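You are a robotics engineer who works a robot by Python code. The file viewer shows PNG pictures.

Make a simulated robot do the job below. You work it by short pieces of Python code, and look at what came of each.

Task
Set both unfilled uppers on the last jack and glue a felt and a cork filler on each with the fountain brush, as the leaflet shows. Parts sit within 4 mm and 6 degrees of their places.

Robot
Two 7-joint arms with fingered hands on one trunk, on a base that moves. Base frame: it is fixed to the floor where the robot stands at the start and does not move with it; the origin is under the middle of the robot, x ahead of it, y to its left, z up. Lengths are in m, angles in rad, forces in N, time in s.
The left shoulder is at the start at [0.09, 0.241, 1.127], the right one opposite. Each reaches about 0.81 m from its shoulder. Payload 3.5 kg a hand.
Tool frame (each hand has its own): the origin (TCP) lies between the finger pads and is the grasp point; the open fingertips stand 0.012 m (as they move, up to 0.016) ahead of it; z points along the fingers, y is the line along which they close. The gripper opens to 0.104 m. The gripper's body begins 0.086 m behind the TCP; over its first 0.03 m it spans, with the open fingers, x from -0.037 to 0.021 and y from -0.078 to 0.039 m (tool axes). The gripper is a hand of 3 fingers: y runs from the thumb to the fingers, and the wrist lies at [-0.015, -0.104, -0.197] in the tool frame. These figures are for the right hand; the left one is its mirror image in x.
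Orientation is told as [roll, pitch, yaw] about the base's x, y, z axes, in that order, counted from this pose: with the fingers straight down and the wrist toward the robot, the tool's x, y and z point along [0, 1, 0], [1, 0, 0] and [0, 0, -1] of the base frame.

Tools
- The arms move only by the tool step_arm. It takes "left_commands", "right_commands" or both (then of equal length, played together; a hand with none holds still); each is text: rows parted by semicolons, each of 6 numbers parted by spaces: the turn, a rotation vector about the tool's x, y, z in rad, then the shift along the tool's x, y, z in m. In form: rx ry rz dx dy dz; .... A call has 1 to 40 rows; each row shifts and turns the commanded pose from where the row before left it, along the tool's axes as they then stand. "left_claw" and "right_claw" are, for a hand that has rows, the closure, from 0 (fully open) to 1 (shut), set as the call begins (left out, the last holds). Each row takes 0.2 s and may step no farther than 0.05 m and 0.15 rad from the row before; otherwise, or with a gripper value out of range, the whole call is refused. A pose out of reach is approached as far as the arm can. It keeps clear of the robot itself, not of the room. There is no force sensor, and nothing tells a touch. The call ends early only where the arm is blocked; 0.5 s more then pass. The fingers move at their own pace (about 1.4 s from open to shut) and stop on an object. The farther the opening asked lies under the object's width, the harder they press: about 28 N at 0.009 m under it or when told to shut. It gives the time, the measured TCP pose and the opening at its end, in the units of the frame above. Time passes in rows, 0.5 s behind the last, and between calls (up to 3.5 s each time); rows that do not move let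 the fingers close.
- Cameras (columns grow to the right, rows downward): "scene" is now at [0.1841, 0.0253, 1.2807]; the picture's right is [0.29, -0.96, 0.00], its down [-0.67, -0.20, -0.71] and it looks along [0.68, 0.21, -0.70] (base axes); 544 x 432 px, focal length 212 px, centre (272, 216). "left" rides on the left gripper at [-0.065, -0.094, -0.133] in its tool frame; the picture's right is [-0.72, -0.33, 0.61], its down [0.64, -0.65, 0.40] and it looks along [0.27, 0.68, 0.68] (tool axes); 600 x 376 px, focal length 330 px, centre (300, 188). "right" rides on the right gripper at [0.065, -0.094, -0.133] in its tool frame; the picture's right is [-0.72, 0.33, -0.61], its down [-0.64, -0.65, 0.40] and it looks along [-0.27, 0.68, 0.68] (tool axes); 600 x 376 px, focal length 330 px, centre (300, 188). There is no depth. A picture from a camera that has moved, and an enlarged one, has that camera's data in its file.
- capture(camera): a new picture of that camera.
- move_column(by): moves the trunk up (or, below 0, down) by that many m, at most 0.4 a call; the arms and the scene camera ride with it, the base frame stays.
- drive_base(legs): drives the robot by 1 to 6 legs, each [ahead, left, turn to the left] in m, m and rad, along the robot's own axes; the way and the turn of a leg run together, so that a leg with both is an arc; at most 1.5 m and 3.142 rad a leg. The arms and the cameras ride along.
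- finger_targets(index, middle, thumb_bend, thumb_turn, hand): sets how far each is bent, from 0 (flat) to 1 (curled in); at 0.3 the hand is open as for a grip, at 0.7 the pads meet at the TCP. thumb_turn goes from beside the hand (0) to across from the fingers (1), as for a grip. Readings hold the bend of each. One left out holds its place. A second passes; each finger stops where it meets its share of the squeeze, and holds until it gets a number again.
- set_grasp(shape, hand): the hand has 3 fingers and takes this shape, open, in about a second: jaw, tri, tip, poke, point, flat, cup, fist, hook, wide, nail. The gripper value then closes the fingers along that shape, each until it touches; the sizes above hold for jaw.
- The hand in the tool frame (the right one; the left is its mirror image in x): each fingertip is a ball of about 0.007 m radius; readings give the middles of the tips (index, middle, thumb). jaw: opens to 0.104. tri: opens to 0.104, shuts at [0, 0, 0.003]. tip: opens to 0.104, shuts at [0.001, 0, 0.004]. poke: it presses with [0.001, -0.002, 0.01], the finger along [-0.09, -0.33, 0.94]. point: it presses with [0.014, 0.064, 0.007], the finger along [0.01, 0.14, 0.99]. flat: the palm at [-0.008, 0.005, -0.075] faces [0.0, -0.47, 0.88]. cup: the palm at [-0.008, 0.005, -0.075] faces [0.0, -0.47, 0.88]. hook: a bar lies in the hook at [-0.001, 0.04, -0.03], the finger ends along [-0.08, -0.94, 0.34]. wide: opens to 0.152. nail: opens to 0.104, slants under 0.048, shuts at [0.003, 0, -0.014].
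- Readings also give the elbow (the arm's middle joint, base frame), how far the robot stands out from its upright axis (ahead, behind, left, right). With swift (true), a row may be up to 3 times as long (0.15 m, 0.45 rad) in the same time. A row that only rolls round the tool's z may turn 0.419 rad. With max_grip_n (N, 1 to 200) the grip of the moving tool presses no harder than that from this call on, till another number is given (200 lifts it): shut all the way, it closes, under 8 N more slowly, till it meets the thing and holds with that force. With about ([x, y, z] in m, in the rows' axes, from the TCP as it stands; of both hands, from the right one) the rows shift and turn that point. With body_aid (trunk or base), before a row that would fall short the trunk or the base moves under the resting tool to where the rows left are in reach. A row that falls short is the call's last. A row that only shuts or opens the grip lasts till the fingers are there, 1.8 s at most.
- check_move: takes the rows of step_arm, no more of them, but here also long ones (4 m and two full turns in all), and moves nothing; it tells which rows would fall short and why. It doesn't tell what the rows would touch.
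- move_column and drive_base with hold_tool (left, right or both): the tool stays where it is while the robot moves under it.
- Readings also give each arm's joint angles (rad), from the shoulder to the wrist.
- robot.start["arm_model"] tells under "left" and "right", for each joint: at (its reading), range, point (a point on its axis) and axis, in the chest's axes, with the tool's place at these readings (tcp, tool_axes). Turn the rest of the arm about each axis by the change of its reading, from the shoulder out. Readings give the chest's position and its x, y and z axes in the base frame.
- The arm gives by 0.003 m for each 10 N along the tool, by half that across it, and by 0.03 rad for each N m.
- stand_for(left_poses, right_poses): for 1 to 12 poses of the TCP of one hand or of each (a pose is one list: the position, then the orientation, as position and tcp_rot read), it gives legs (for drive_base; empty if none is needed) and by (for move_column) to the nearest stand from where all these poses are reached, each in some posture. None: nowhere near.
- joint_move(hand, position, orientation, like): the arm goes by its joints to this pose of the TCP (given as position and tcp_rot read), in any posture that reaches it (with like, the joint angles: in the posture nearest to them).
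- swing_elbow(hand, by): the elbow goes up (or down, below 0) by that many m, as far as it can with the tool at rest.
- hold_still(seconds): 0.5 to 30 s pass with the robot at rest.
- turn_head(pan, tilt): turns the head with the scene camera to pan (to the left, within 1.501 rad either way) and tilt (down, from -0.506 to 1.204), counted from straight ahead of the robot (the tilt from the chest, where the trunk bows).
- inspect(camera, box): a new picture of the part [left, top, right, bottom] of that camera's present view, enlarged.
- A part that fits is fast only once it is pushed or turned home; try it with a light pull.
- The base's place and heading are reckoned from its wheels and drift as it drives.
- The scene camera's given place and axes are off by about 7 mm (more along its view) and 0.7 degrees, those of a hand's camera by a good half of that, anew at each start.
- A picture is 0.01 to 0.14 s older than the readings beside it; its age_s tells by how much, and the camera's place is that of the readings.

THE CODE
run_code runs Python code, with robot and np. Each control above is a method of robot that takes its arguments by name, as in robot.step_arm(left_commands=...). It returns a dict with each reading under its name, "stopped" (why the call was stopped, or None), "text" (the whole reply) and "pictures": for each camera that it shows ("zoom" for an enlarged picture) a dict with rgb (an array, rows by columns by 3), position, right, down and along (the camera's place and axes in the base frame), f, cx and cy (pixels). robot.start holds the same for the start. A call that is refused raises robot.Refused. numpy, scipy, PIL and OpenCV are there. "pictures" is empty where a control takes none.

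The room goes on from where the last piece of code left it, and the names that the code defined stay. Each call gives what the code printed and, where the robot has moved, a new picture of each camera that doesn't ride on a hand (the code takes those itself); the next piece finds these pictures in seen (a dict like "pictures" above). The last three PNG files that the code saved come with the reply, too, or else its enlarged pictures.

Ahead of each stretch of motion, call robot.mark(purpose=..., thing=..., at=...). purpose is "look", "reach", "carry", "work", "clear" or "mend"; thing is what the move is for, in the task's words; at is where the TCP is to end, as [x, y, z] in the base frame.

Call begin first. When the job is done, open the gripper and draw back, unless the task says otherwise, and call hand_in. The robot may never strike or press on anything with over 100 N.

Request:
begin()

```text
The code runs in /workdir/runs/start0.
time: 0.0
left_position: [0.4159, 0.3874, 1.2288]
left_tcp_rot: [0.001, -0.001, -0.001]
left_opening: 0.1035
left_shape: jaw
left_bend: [0.3, 0.3, 0.3, 0.97]
left_fingertips: [[-0.0057, 0.0579, 0.0029], [0.0109, 0.059, 0.0038], [0.0001, -0.0594, 0.0022]]
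left_joint angles: [2.176, 1.21, -0.916, 1.806, 1.59, -2.011, 0.572]
left_elbow: [0.201, 0.5135, 1.1947]
right_position: [0.4726, -0.0001, 1.1918]
right_tcp_rot: [-0.002, -0.001, 0.001]
right_opening: 0.1037
right_shape: jaw
right_bend: [0.3, 0.3, 0.3, 0.97]
right_fingertips: [[0.0062, 0.0578, 0.0032], [-0.0108, 0.059, 0.0038], [-0.0003, -0.0585, 0.0017]]
right_joint angles: [2.201, 0.173, -1.166, 1.613, -1.778, 1.939, -1.784]
right_elbow: [0.3593, -0.2657, 1.2632]
trunk travel left (down, up): [-0.225, 0.529]
robot x, y, heading: [-0.0021, 0.0005, 0.004]
stands out: [0.549, 0.24, 0.585, 0.331]
chest position: [0.0697, 0.0015, 1.1311]
chest axes: [[0.9807, 0.0, -0.1953], [0.0, 1.0, 0.0], [0.1953, 0.0, 0.9807]]
head pan, tilt: [0.293, 0.782]
at 0 s; pictures: scene
```

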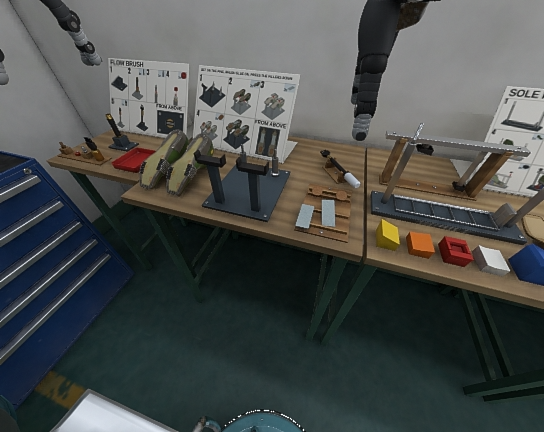

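```python
print(robot.start.keys())
from PIL import Image
def save(p,name,scale=1):
    im=Image.fromarray(p['rgb'])
    if scale!=1: im=im.resize((int(im.width*scale),int(im.height*scale)),Image.LANCZOS)
    im.save(name)
r=robot.inspect(camera='scene',box=[190,58,305,170]); save(r['pictures']['zoom'],'a.png'); print(r['text'])
r=robot.inspect(camera='scene',box=[100,52,195,145]); save(r['pictures']['zoom'],'b.png')
r=robot.inspect(camera='scene',box=[120,110,380,260]); save(r['pictures']['zoom'],'c.png')
print(robot.start['arm_model'])
```

```text
dict_keys(['stopped', 'text', 'time', 'left_position', 'left_tcp_rot', 'left_opening', 'left_shape', 'left_bend', 'left_fingertips', 'left_joint angles', 'left_elbow', 'right_position', 'right_tcp_rot', 'right_opening', 'right_shape', 'right_bend', 'right_fingertips', 'right_joint angles', 'right_elbow', 'trunk travel left (down, up)', 'robot x, y, heading', 'stands out', 'chest position', 'chest axes', 'head pan, tilt', 'pictures', 'arm_model'])
3.86 times; it has an f, cx and cy of its own
{'left': {'at': [2.1759, 1.20969, -0.9163, 1.80589, 1.58912, -2.0101, 0.57282], 'range': [[-1.15192, 2.96706], [-0.40143, 2.56563], [-2.56563, 2.56563], [0.03491, 2.51327], [-2.86234, 2.86234], [-2.00713, 2.00713], [-3.00197, 3.00197]], 'point': [[0.02, 0.1735, 0.0], [0.02, 0.2405, 0.0], [0.0463, 0.3252, 0.0182], [0.1152, 0.5146, 0.0871], [0.142, 0.4952, 0.1747], [0.1778, 0.4023, 0.3358], [0.2188, 0.4023, 0.2991]], 'axis': [[0.0, -1.0, 0.0], [-0.5689, 0.0, 0.8224], [-0.2906, -0.9355, -0.201], [0.9197, -0.2151, -0.3284], [-0.1891, 0.4904, -0.8507], [-0.3609, -0.8404, -0.4043], [-0.7461, 0.0001, 0.6658]], 'slides': [False, False, False, False, False, False, False], 'tcp': [0.3187, 0.3872, 0.1627], 'tool_axes': [[0.0, 1.0, -0.0002], [0.9808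, 0.0, 0.1952], [0.1952, -0.0002, -0.9808]]}, 'right': {'at': [2.20016, 0.17349, -1.1664, 1.61268, -1.77936, 1.93854, -1.78408], 'range': [[-1.15192, 2.96706], [-0.40143, 2.56563], [-2.56563, 2.56563], [0.03491, 2.51327], [-2.86234, 2.86234], [-2.00713, 2.00713], [-3.00197, 3.00197]], 'point': [[0.02, -0.1735, 0.0], [0.02, -0.2405, 0.0], [0.092, -0.2561, 0.0525], [0.2572, -0.2665, 0.1867], [0.2677, -0.1892, 0.2383], [0.2418, -0.0165, 0.3115], [0.2829, -0.0165, 0.2749]], 'axis': [[0.0, -1.0, 0.0], [0.5887, 0.0, -0.8084], [0.7963, -0.1725, 0.5798], [-0.596, -0.3876, 0.7032], [-0.1367, 0.912, 0.3868], [-0.6507, 0.2118, -0.7292], [0.7462, 0.0, -0.6658]], 'slides': [False, False, False, False, False, False, False], 'tcp': [0.3828, -0.0014, 0.1385], 'tool_axes': [[0.0, 1.0, 0.0001], [0.9808, 0.0, 0.1952], [0.1952, 0.0001, -0.9808]]}}
at 0 s; pictures: a.png, b.png, c.png
```

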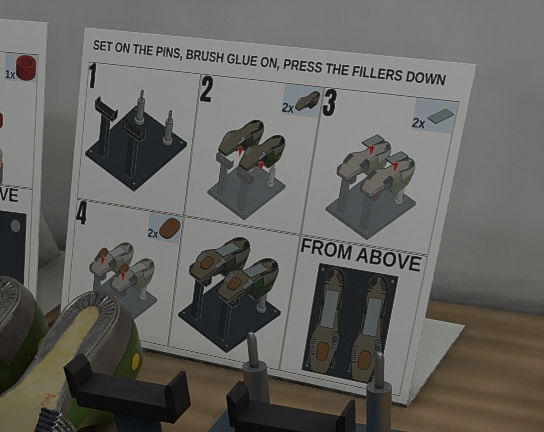

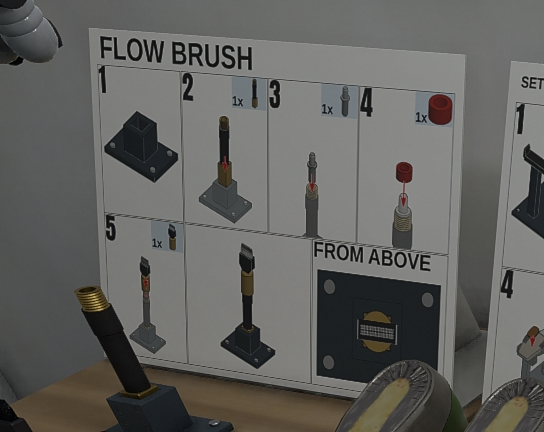

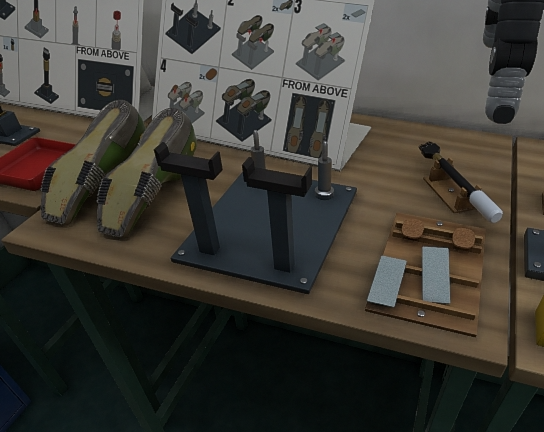

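```python
def zoom(cam,box,name,scale=1.6):
    r=robot.inspect(camera=cam,box=box); p=r['pictures']['zoom']; save(p,name,scale); return p
z1=zoom('scene',[135,125,220,200],'a.png',2)
z2=zoom('scene',[290,145,370,245],'b.png',2)
z3=zoom('scene',[190,135,300,225],'c.png',2)
print({k:v for k,v in z1.items() if k!='rgb'}, z1['rgb'].shape)
```

```text
{'position': array([0.1841, 0.0253, 1.2807]), 'right': array([ 0.2898, -0.9571,  0.    ]), 'down': array([-0.6745, -0.2042, -0.7095]), 'along': array([ 0.6791,  0.2056, -0.7047]), 'f': 1220.2, 'cx': 816.3, 'cy': 524.2, 'age_s': 0.03} (432, 544, 3)
at 0 s; pictures: a.png, b.png, c.png
```

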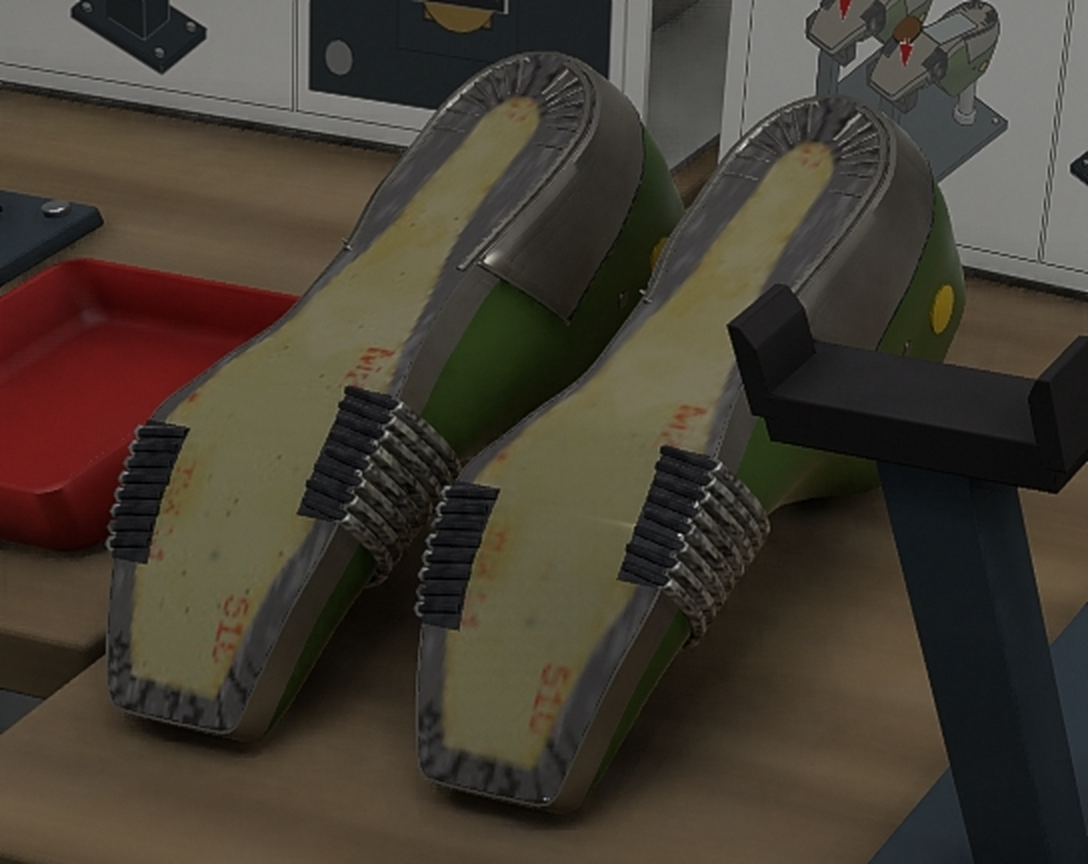

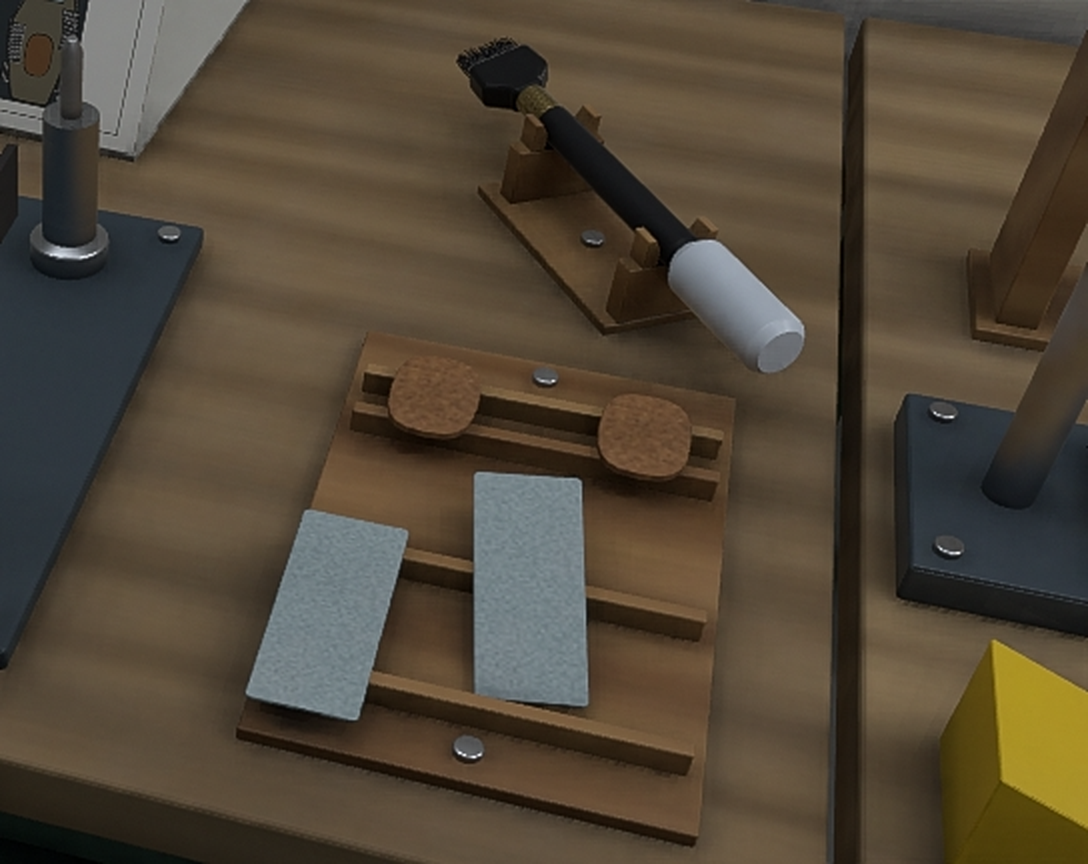

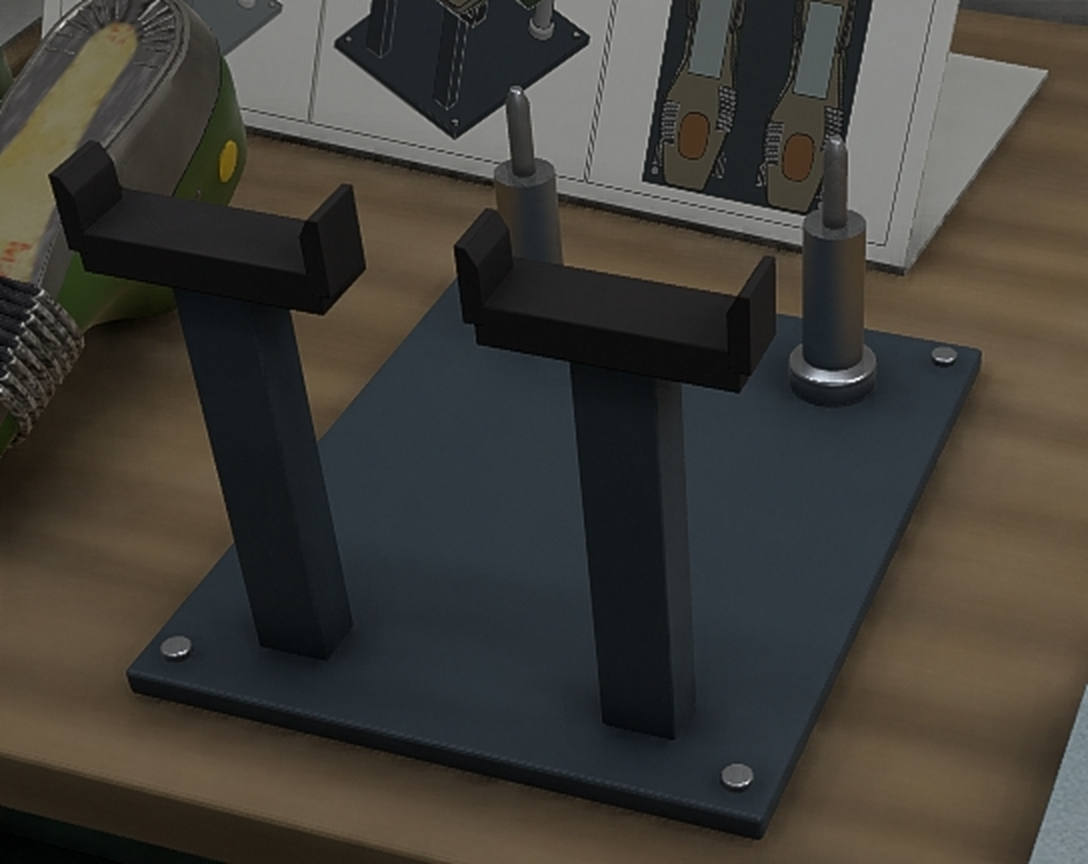

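```python
z4=zoom('scene',[220,75,295,125],'a.png',2)
z5=zoom('scene',[190,108,262,158],'b.png',2)
z6=zoom('scene',[240,115,300,165],'c.png',2)
```

```text
at 0 s; pictures: a.png, b.png, c.png
```

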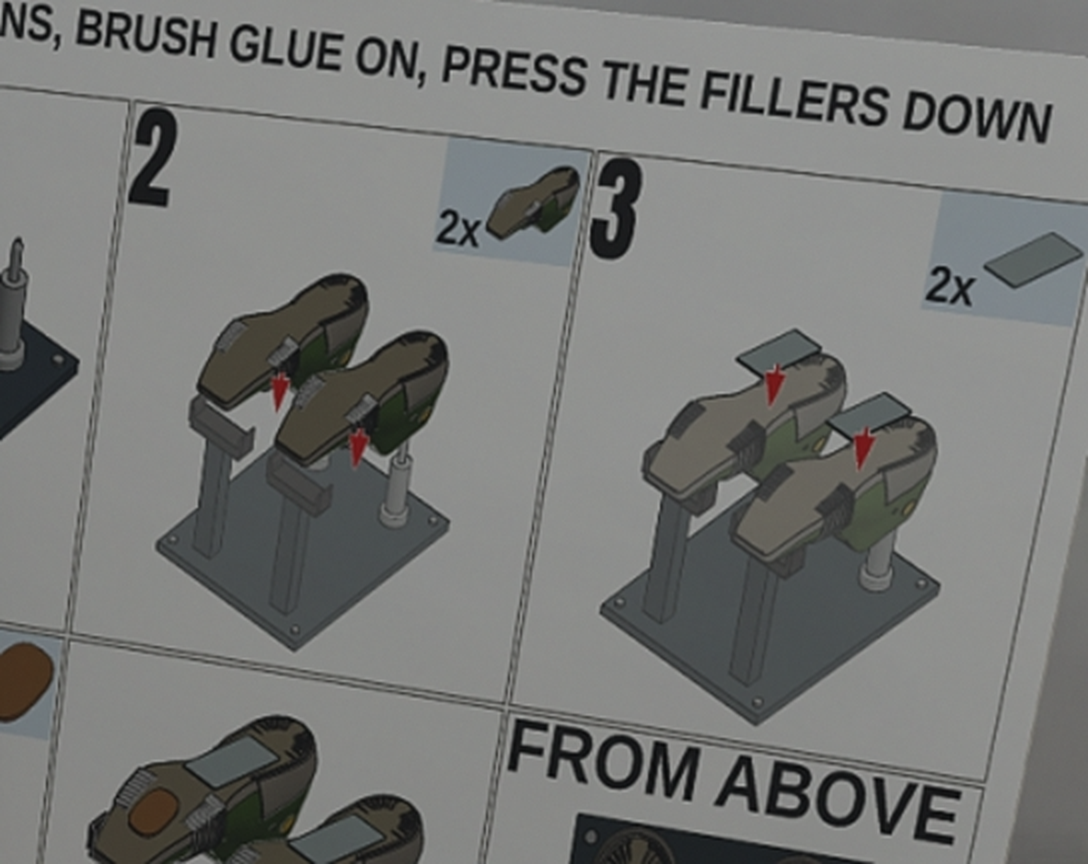

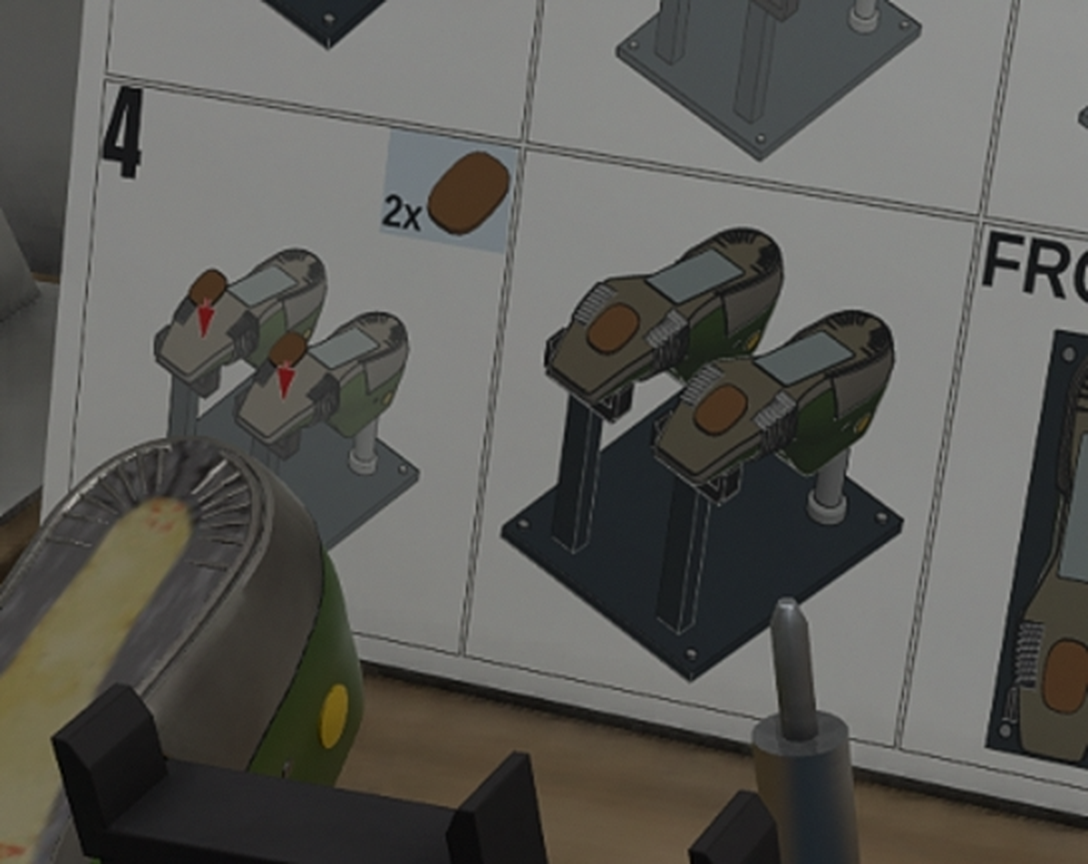

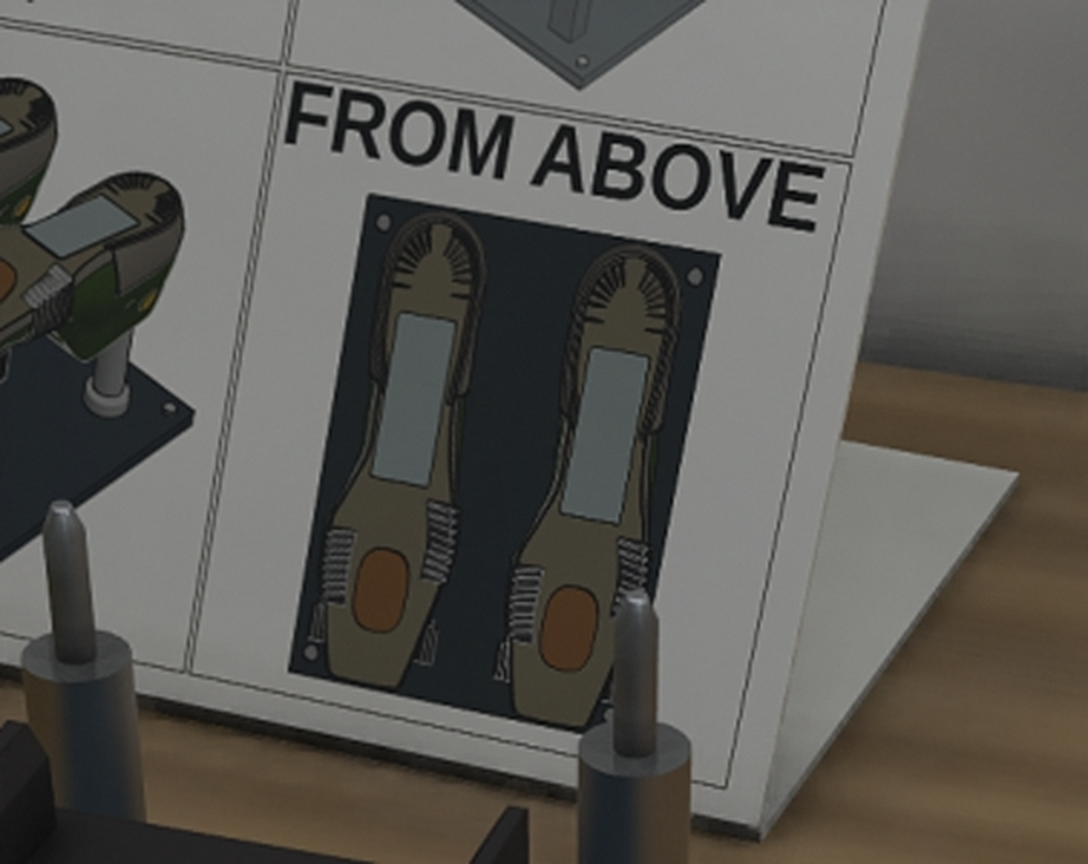

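```python
S0=robot.capture(camera='scene')['pictures']['scene']
L0=robot.capture(camera='left')['pictures']['left']; R0=robot.capture(camera='right')['pictures']['right']
save(L0,'a.png',2); save(R0,'b.png',2); save(S0,'c.png',2)
for p in (L0,R0): print({k:v for k,v in p.items() if k!='rgb'})
```

```text
{'position': array([0.3208, 0.3217, 1.3613]), 'right': array([-0.3271, -0.7199, -0.6123]), 'down': array([-0.6523,  0.6408, -0.4048]), 'along': array([ 0.6838,  0.2669, -0.6791]), 'f': 330.3, 'cx': 300.0, 'cy': 188.0, 'age_s': 0.044}
{'position': array([0.3789, 0.0633, 1.3249]), 'right': array([ 0.3266, -0.7185,  0.6141]), 'down': array([-0.6523, -0.6415, -0.4037]), 'along': array([ 0.684 , -0.2687, -0.6781]), 'f': 330.3, 'cx': 300.0, 'cy': 188.0, 'age_s': 0.036}
at 0 s; pictures: a.png, b.png, c.png
```

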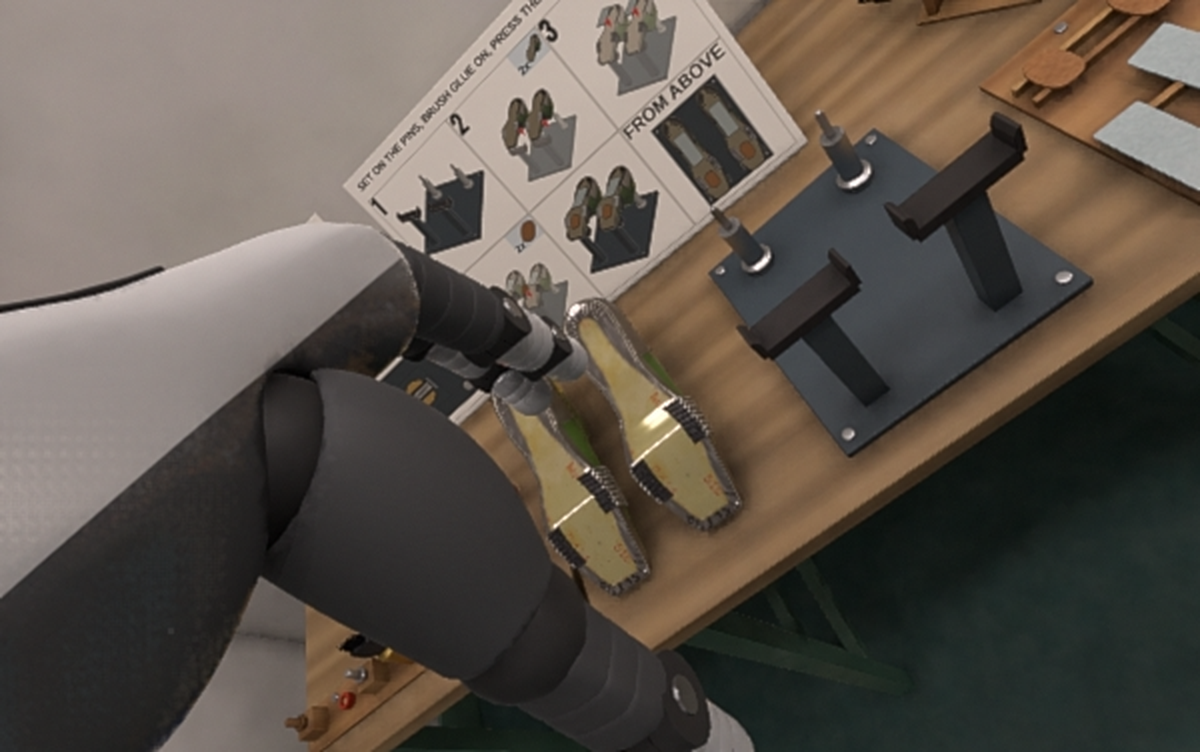

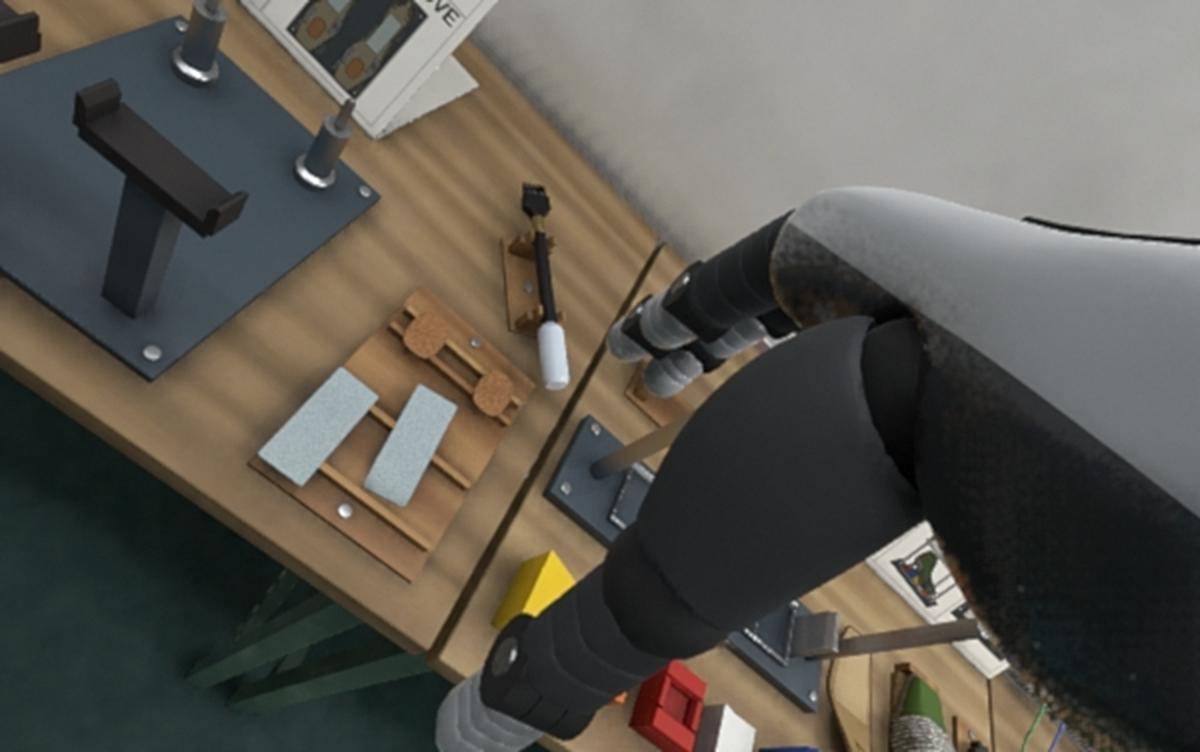

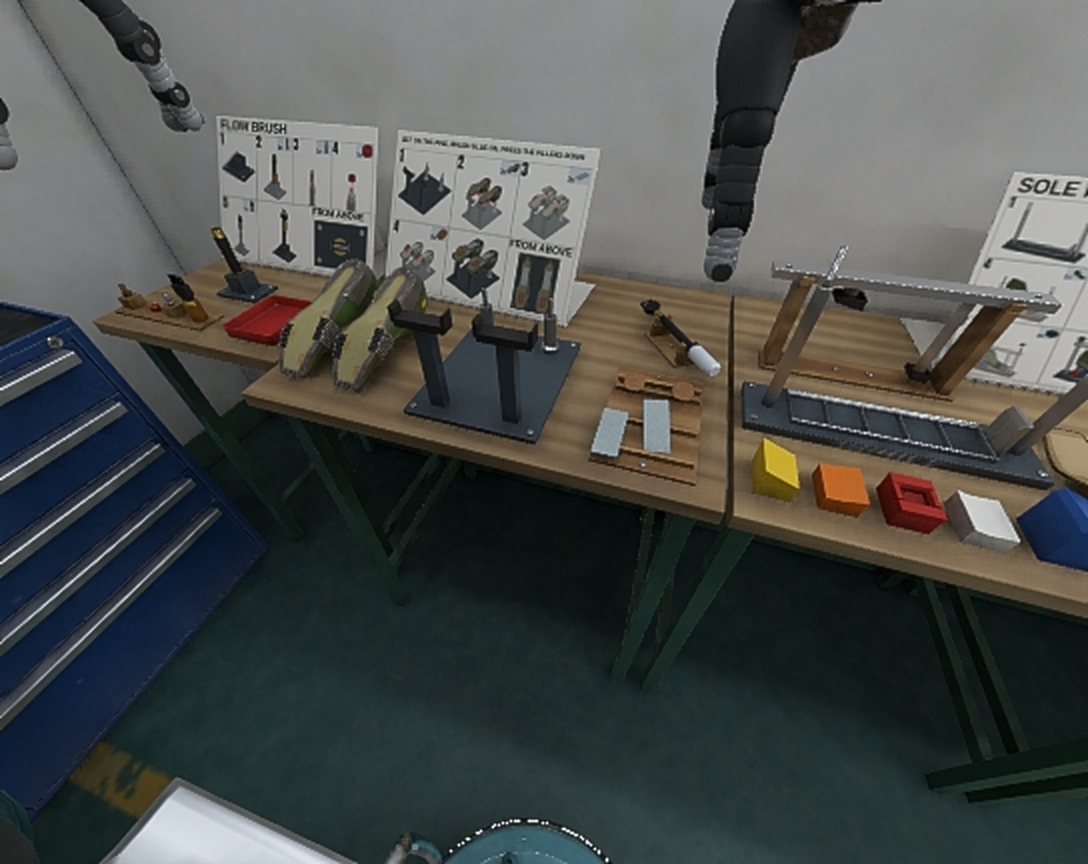

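```python
import cv2, time, pickle
from scipy.spatial.transform import Rotation as Rot
from scipy.optimize import least_squares
DIM={'scene':(544,432),'left':(600,376),'right':(600,376)}
def hires(cam,box=None,s=6):
    W,H=DIM[cam]
    base=robot.capture(camera=cam)['pictures'][cam]
    if box is None: box=[0,0,W,H]
    f=base['f']*s; cx=base['cx']*s; cy=base['cy']*s
    can=cv2.resize(base['rgb'],(W*s,H*s),interpolation=cv2.INTER_CUBIC)
    tw,th=W/s,H/s
    nx=int(np.ceil((box[2]-box[0])/(tw*0.94))); ny=int(np.ceil((box[3]-box[1])/(th*0.94)))
    for x in (np.linspace(box[0],box[2]-tw,nx) if nx>1 else [(box[0]+box[2]-tw)/2]):
        for y in (np.linspace(box[1],box[3]-th,ny) if ny>1 else [(box[1]+box[3]-th)/2]):
            x=min(max(x,0),W-tw); y=min(max(y,0),H-th)
            p=robot.inspect(camera=cam,box=[int(x),int(y),int(x)+int(tw),int(y)+int(th)])['pictures']['zoom']
            k=f/p['f']
            # continuous coords: pixel centre at +0.5
            M=np.array([[k,0,cx-k*p['cx']+0.5*k-0.5],[0,k,cy-k*p['cy']+0.5*k-0.5]])
            w=cv2.warpAffine(p['rgb'],M,(W*s,H*s),flags=cv2.INTER_CUBIC)
            m=np.zeros(p['rgb'].shape[:2],np.uint8); m[2:-2,2:-2]=1
            m=cv2.warpAffine(m,M,(W*s,H*s),flags=cv2.INTER_NEAREST)>0
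            can[m]=w[m]
    out={k:v for k,v in base.items() if k!='rgb'}; out.update(rgb=can,f=f,cx=cx,cy=cy,cam=cam,s=s)
    return out
t=time.time()
HS0=hires('scene',[90,50,400,270]); print(time.time()-t)
HL0=hires('left',[160,0,600,320]); HR0=hires('right',[0,0,340,340]); print(time.time()-t)
def crop(p,box,name,scale=1,gain=1.0,grid=100,pts=None):
    x0,y0,x1,y1=[int(v) for v in box]
    im=p['rgb'][max(y0,0):y1,max(x0,0):x1].astype(np.float32)
    x0=max(x0,0);y0=max(y0,0)
    im=np.clip(255*(im*gain/255)**0.85,0,255).astype(np.uint8)
    im=cv2.resize(im,None,fx=scale,fy=scale,interpolation=cv2.INTER_CUBIC).copy()
    if grid:
        for x in range((x0//grid+1)*grid,x1,grid):
            X=int((x-x0)*scale); cv2.line(im,(X,0),(X,8),(255,255,0),1); cv2.putText(im,str(x),(X+2,20),0,0.4,(255,255,0),1)
        for y in range((y0//grid+1)*grid,y1,grid):
            Y=int((y-y0)*scale); cv2.line(im,(0,Y),(8,Y),(255,255,0),1); cv2.putText(im,str(y),(10,Y+4),0,0.4,(255,255,0),1)
    if pts is not None:
        for q in pts:
            cv2.drawMarker(im,(int((q[0]-x0)*scale),int((q[1]-y0)*scale)),(255,0,255),cv2.MARKER_CROSS,9,1)
    Image.fromarray(im).save(name)
crop(HS0,[1100,700,2300,1500],'a.png',1,1.5)
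crop(HL0,[2000,0,3600,1400],'b.png',0.8)
crop(HR0,[0,0,1800,1800],'c.png',0.7)
```

```text
13.729284048080444
53.31194829940796
at 0 s; pictures: a.png, b.png, c.png
```

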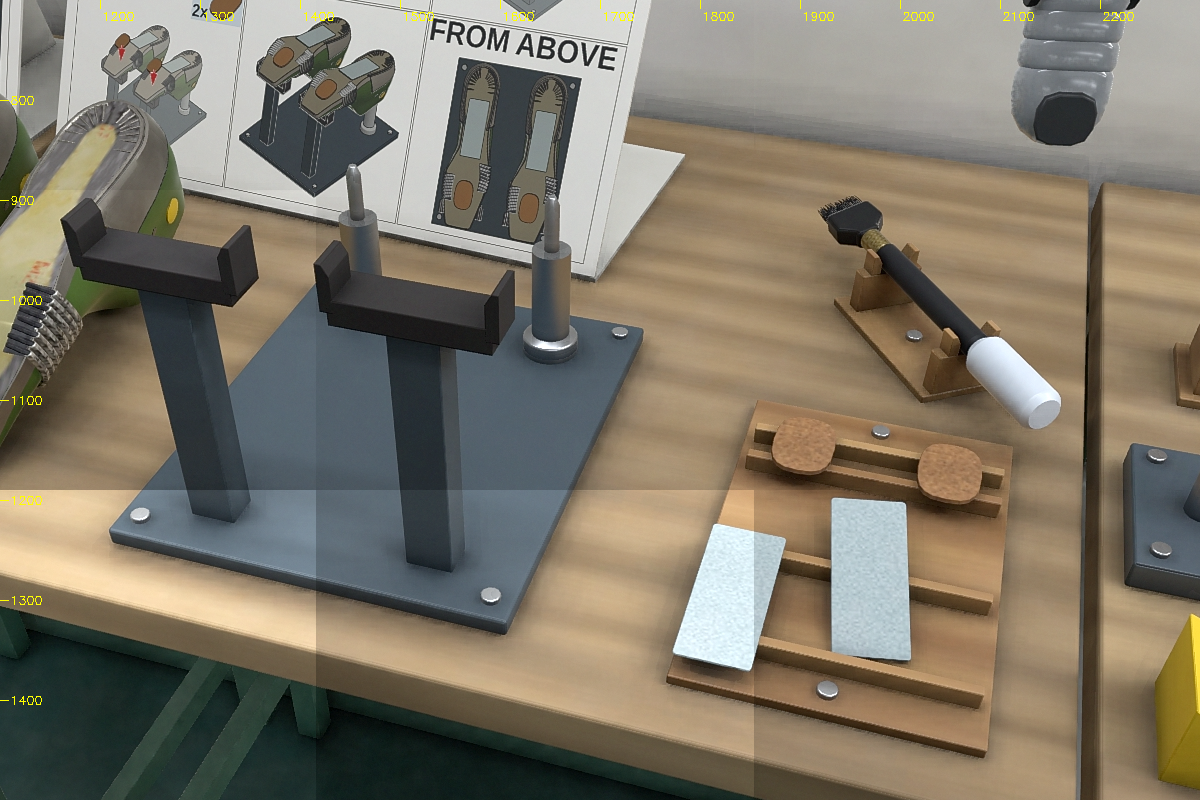

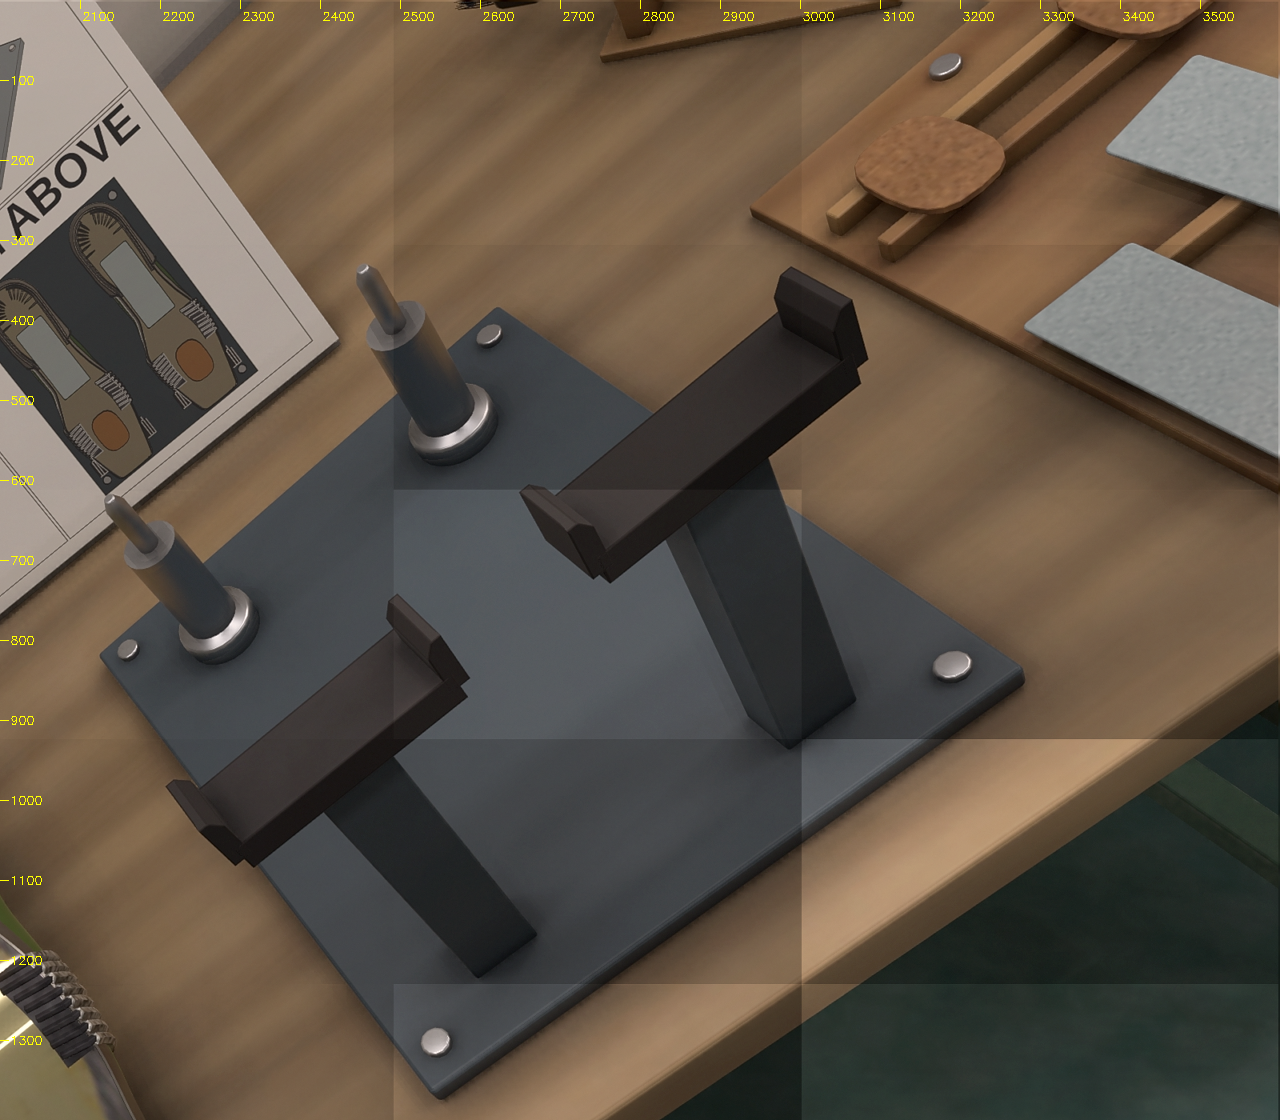

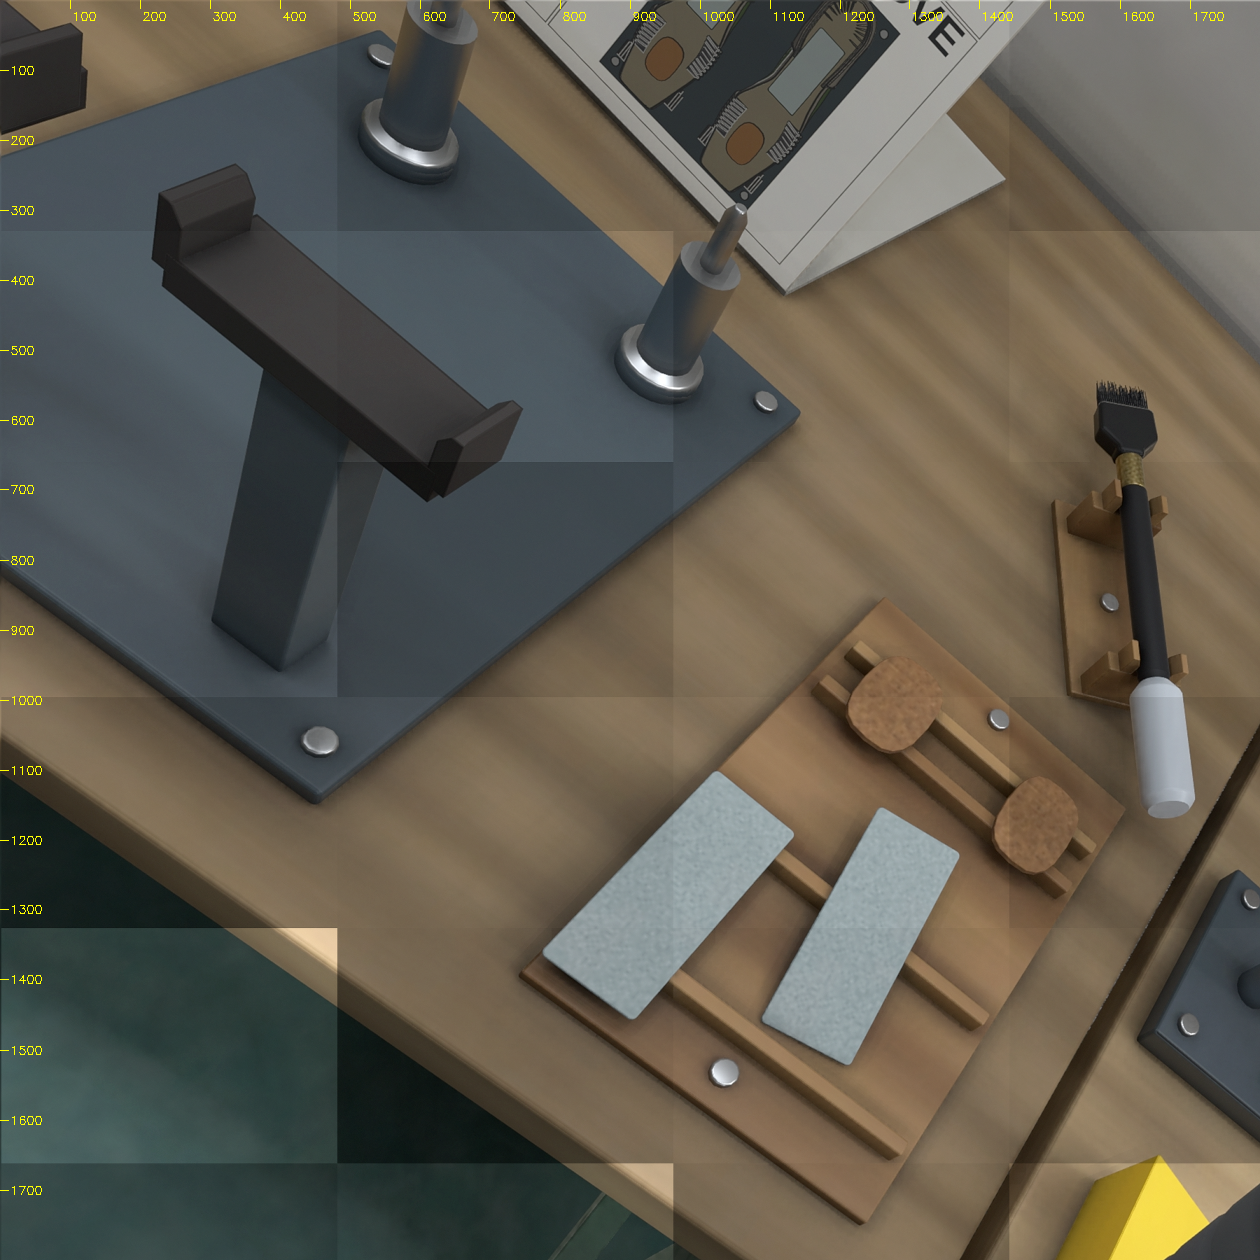

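```python
VIEWS={'S0':HS0,'L0':HL0,'R0':HR0}
OBS={}  # name -> {view:(u,v)}
def add(view,d,off=(0,0),sc=1.0):
    for k,(u,v) in d.items(): OBS.setdefault(k,{})[view]=(off[0]+(u+.5)/sc,off[1]+(v+.5)/sc)
add('S0',dict(bFL=(140,514),bFR=(490,595),bBR=(620,331),pinL=(352,166),pinR=(552,197),tB=(881,431),tF=(827,689),bb=(914,335),
  f1BL=(714,524),f1BR=(786,537),f1FR=(750,670),f1FL=(673,653),f2BL=(832,498),f2BR=(906,502),f2FR=(911,660),f2FL=(831,655),leaf=(596,279)),(1100,700))
add('L0',dict(bFL=(435,1040),bFR=(952,664),bBR=(489,334),bBL=(128,649),pinL=(114,499),pinR=(364,269),tB=(945,65),f1BL=(1024,327),f1BR=(1131,242),f2BL=(1106,150),f2BR=(1197,55),leaf=(339,343)),(2000,0),0.8)
add('R0',dict(bFR=(320,740),bBR=(766,400),bBL=(381,53),pinR=(741,208),tB=(999,718),tF=(724,1071),bb=(1110,601),f1BL=(717,771),f1BR=(794,833),f1FR=(634,1019),f1FL=(543,952),f2BL=(880,807),f2BR=(960,854),f2FR=(850,1065),f2FL=(762,1019),leaf=(785,292)),(0,0),0.7)
CAL={'scene':np.zeros(6),'left':np.zeros(6),'right':np.zeros(6)}
def campose(p,cal=None,extra=None):
    c=(CAL if cal is None else cal)[p['cam']].copy()
    e=p.get('extra',np.zeros(6)) if extra is None else extra
    c=c+e
    R=np.array([p['right'],p['down'],p['along']]).T
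    U,_,Vt=np.linalg.svd(R); R=U@Vt
    return p['position']+R@c[:3], R@Rot.from_rotvec(c[3:]).as_matrix()
def proj(p,X,cal=None,extra=None):
    o,R=campose(p,cal,extra); q=(np.asarray(X)-o)@R
    return np.stack([p['cx']+p['f']*q[...,0]/q[...,2],p['cy']+p['f']*q[...,1]/q[...,2]],-1)
def ray(p,uv):
    o,R=campose(p); d=R@np.array([(uv[0]-p['cx'])/p['f'],(uv[1]-p['cy'])/p['f'],1]); return o,d/np.linalg.norm(d)
def onz(p,uv,z):
    o,d=ray(p,uv); return o+d*(z-o[2])/d[2]
def tri(obs):
    A=np.zeros((3,3));b=np.zeros(3)
    for v,uv in obs.items():
        o,d=ray(VIEWS[v],uv); M=np.eye(3)-np.outer(d,d); A+=M;b+=M@o
    return np.linalg.solve(A,b)
def trie(obs):
    X=tri(obs); return X,[round(float(np.linalg.norm(proj(VIEWS[v],X)-uv)),1) for v,uv in obs.items()]
np.set_printoptions(precision=4,suppress=True,linewidth=150)
for k,o in OBS.items(): print(k,*trie(o))
PTS={}
def BA(cons=None,verbose=True,sig=1.5):
    names=[k for k,o in OBS.items() if len(o)>=2]
    vs=list(VIEWS); cams=['scene','left','right']
    x0=np.concatenate([CAL[c] for c in cams]+[np.zeros(6*len(vs))]+[tri(OBS[k]) for k in names])
    def unpack(x):
        cal={c:x[6*i:6*i+6] for i,c in enumerate(cams)}
        ex={v:x[18+6*i:24+6*i] for i,v in enumerate(vs)}
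        P=dict(zip(names,x[18+6*len(vs):].reshape(-1,3)))
        return cal,ex,P
    def res(x):
        cal,ex,P=unpack(x); r=[]
        for v in vs:
            ks=[k for k in names if v in OBS[k]]
            if ks: r.append(((proj(VIEWS[v],np.array([P[k] for k in ks]),cal,ex[v])-np.array([OBS[k][v] for k in ks]))/sig).ravel())
            r.append(ex[v]/np.array(VIEWS[v].get('sig',[.0004]*3+[.001]*3)))
        r.append(cal['scene']/np.array([.004,.004,.007]+[.007]*3))
        for c in cams[1:]: r.append(cal[c]/np.array([.0025,.0025,.004]+[.004]*3))
        if cons: r.append(np.array(cons(P,cal)))
        return np.concatenate(r)
    s=least_squares(res,x0,loss='soft_l1',f_scale=2.0,x_scale=0.01)
    cal,ex,P=unpack(s.x)
    for c in cams: CAL[c]=cal[c].copy()
    for v in vs: VIEWS[v]['extra']=ex[v].copy()
    PTS.update(P)
    if verbose:
        print(CAL)
        for k in names: print(k,P[k],{v:round(float(np.linalg.norm(proj(VIEWS[v],P[k])-uv)),1) for v,uv in OBS[k].items()})
    return s
def cons0(P,cal):
    r=[(P[a][2]-P['bFL'][2])/.0003 for a in('bFR','bBR','bBL')]
    r+=[(P['pinL'][2]-P['pinR'][2])/.0005,(P['tB'][2]-P['tF'][2])/.0003]
    return r
s=BA(cons0)
```

```text
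bFL [0.5853 0.3497 0.8641] [1.9, 3.6]
bFR [0.5831 0.1649 0.8645] [5.3, 8.8, 13.8]
bBR [0.8163 0.1604 0.8647] [5.3, 5.6, 9.2]
pinL [0.788  0.3101 0.9578] [2.4, 4.3]
pinR [0.79   0.1958 0.9575] [5.8, 5.7, 11.9]
tB [0.7691 0.0025 0.8609] [6.6, 9.1, 9.6]
tF [0.5816 0.0062 0.8493] [2.1, 4.0]
bb [ 0.8942 -0.0081  0.8423] [2.7, 4.6]
f1BL [0.6572 0.0734 0.8695] [6.0, 9.0, 12.0]
f1BR [0.656  0.0386 0.8709] [5.3, 9.4, 11.0]
f1FR [0.5743 0.0409 0.8585] [2.0, 4.1]
f1FL [0.5755 0.0762 0.8573] [1.7, 3.6]
f2BL [0.683  0.0209 0.8783] [6.3, 9.8, 10.8]
f2BR [ 0.688  -0.0138  0.88  ] [5.9, 10.1, 10.8]
f2FR [ 0.6101 -0.0286  0.8497] [2.8, 4.9]
f2FL [0.6061 0.0065 0.8462] [3.2, 5.9]
leaf [0.8861 0.1935 0.8533] [4.0, 4.1, 8.8]
bBL [0.8179 0.3448 0.868 ] [4.5, 5.7]
{'scene': array([ 0.0007, -0.0024, -0.0023, -0.0001,  0.0015, -0.0011]), 'left': array([-0.0009, -0.0003,  0.0014, -0.0005, -0.0012,  0.0006]), 'right': array([-0.0008,  0.0017, -0.0001, -0.0001,  0.0001, -0.0004])}
bFL [0.5878 0.3509 0.864 ] {'S0': 0.5, 'L0': 0.2}
bFR [0.5842 0.165  0.864 ] {'S0': 0.5, 'L0': 0.5, 'R0': 0.4}
bBR [0.8181 0.1606 0.864 ] {'S0': 0.4, 'L0': 0.9, 'R0': 0.6}
pinL [0.7919 0.3112 0.9573] {'S0': 0.8, 'L0': 0.3}
pinR [0.7915 0.196  0.9572] {'S0': 0.4, 'L0': 0.6, 'R0': 0.6}
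tB [0.7712 0.002  0.86  ] {'S0': 0.9, 'L0': 0.9, 'R0': 0.5}
tF [0.5752 0.006  0.86  ] {'S0': 0.6, 'R0': 0.3}
bb [ 0.8769 -0.0078  0.8565] {'S0': 0.6, 'R0': 0.4}
f1BL [0.6589 0.0731 0.8684] {'S0': 0.8, 'L0': 0.4, 'R0': 0.5}
f1BR [0.6575 0.0384 0.87  ] {'S0': 1.0, 'L0': 0.2, 'R0': 0.2}
f1FR [0.5682 0.0399 0.8688] {'S0': 0.1, 'R0': 0.0}
f1FL [0.5692 0.0745 0.8678] {'S0': 0.1, 'R0': 0.0}
f2BL [0.6848 0.0205 0.8774] {'S0': 0.2, 'L0': 0.3, 'R0': 0.2}
f2BR [ 0.6899 -0.0143  0.8788] {'S0': 0.7, 'L0': 0.6, 'R0': 0.3}
f2FR [ 0.6032 -0.0282  0.8603] {'S0': 0.0, 'R0': 0.0}
f2FL [0.5992 0.0061 0.8569] {'S0': 1.2, 'R0': 0.6}
leaf [0.8884 0.1939 0.8522] {'S0': 1.1, 'L0': 0.6, 'R0': 0.1}
bBL [0.8211 0.3466 0.864 ] {'L0': 0.3, 'R0': 0.3}
at 0 s; pictures: none, as the robot has not moved
```

```python
crop(HS0,[800,740,1350,1220],'a.png',2.2,1.4,50)
crop(HL0,[1400,850,2350,1850],'b.png',1.2,1.2,50)
crop(HS0,[1500,730,1720,970],'c.png',4.5,1.4,20)
```

```text
at 0 s; pictures: a.png, b.png, c.png
```

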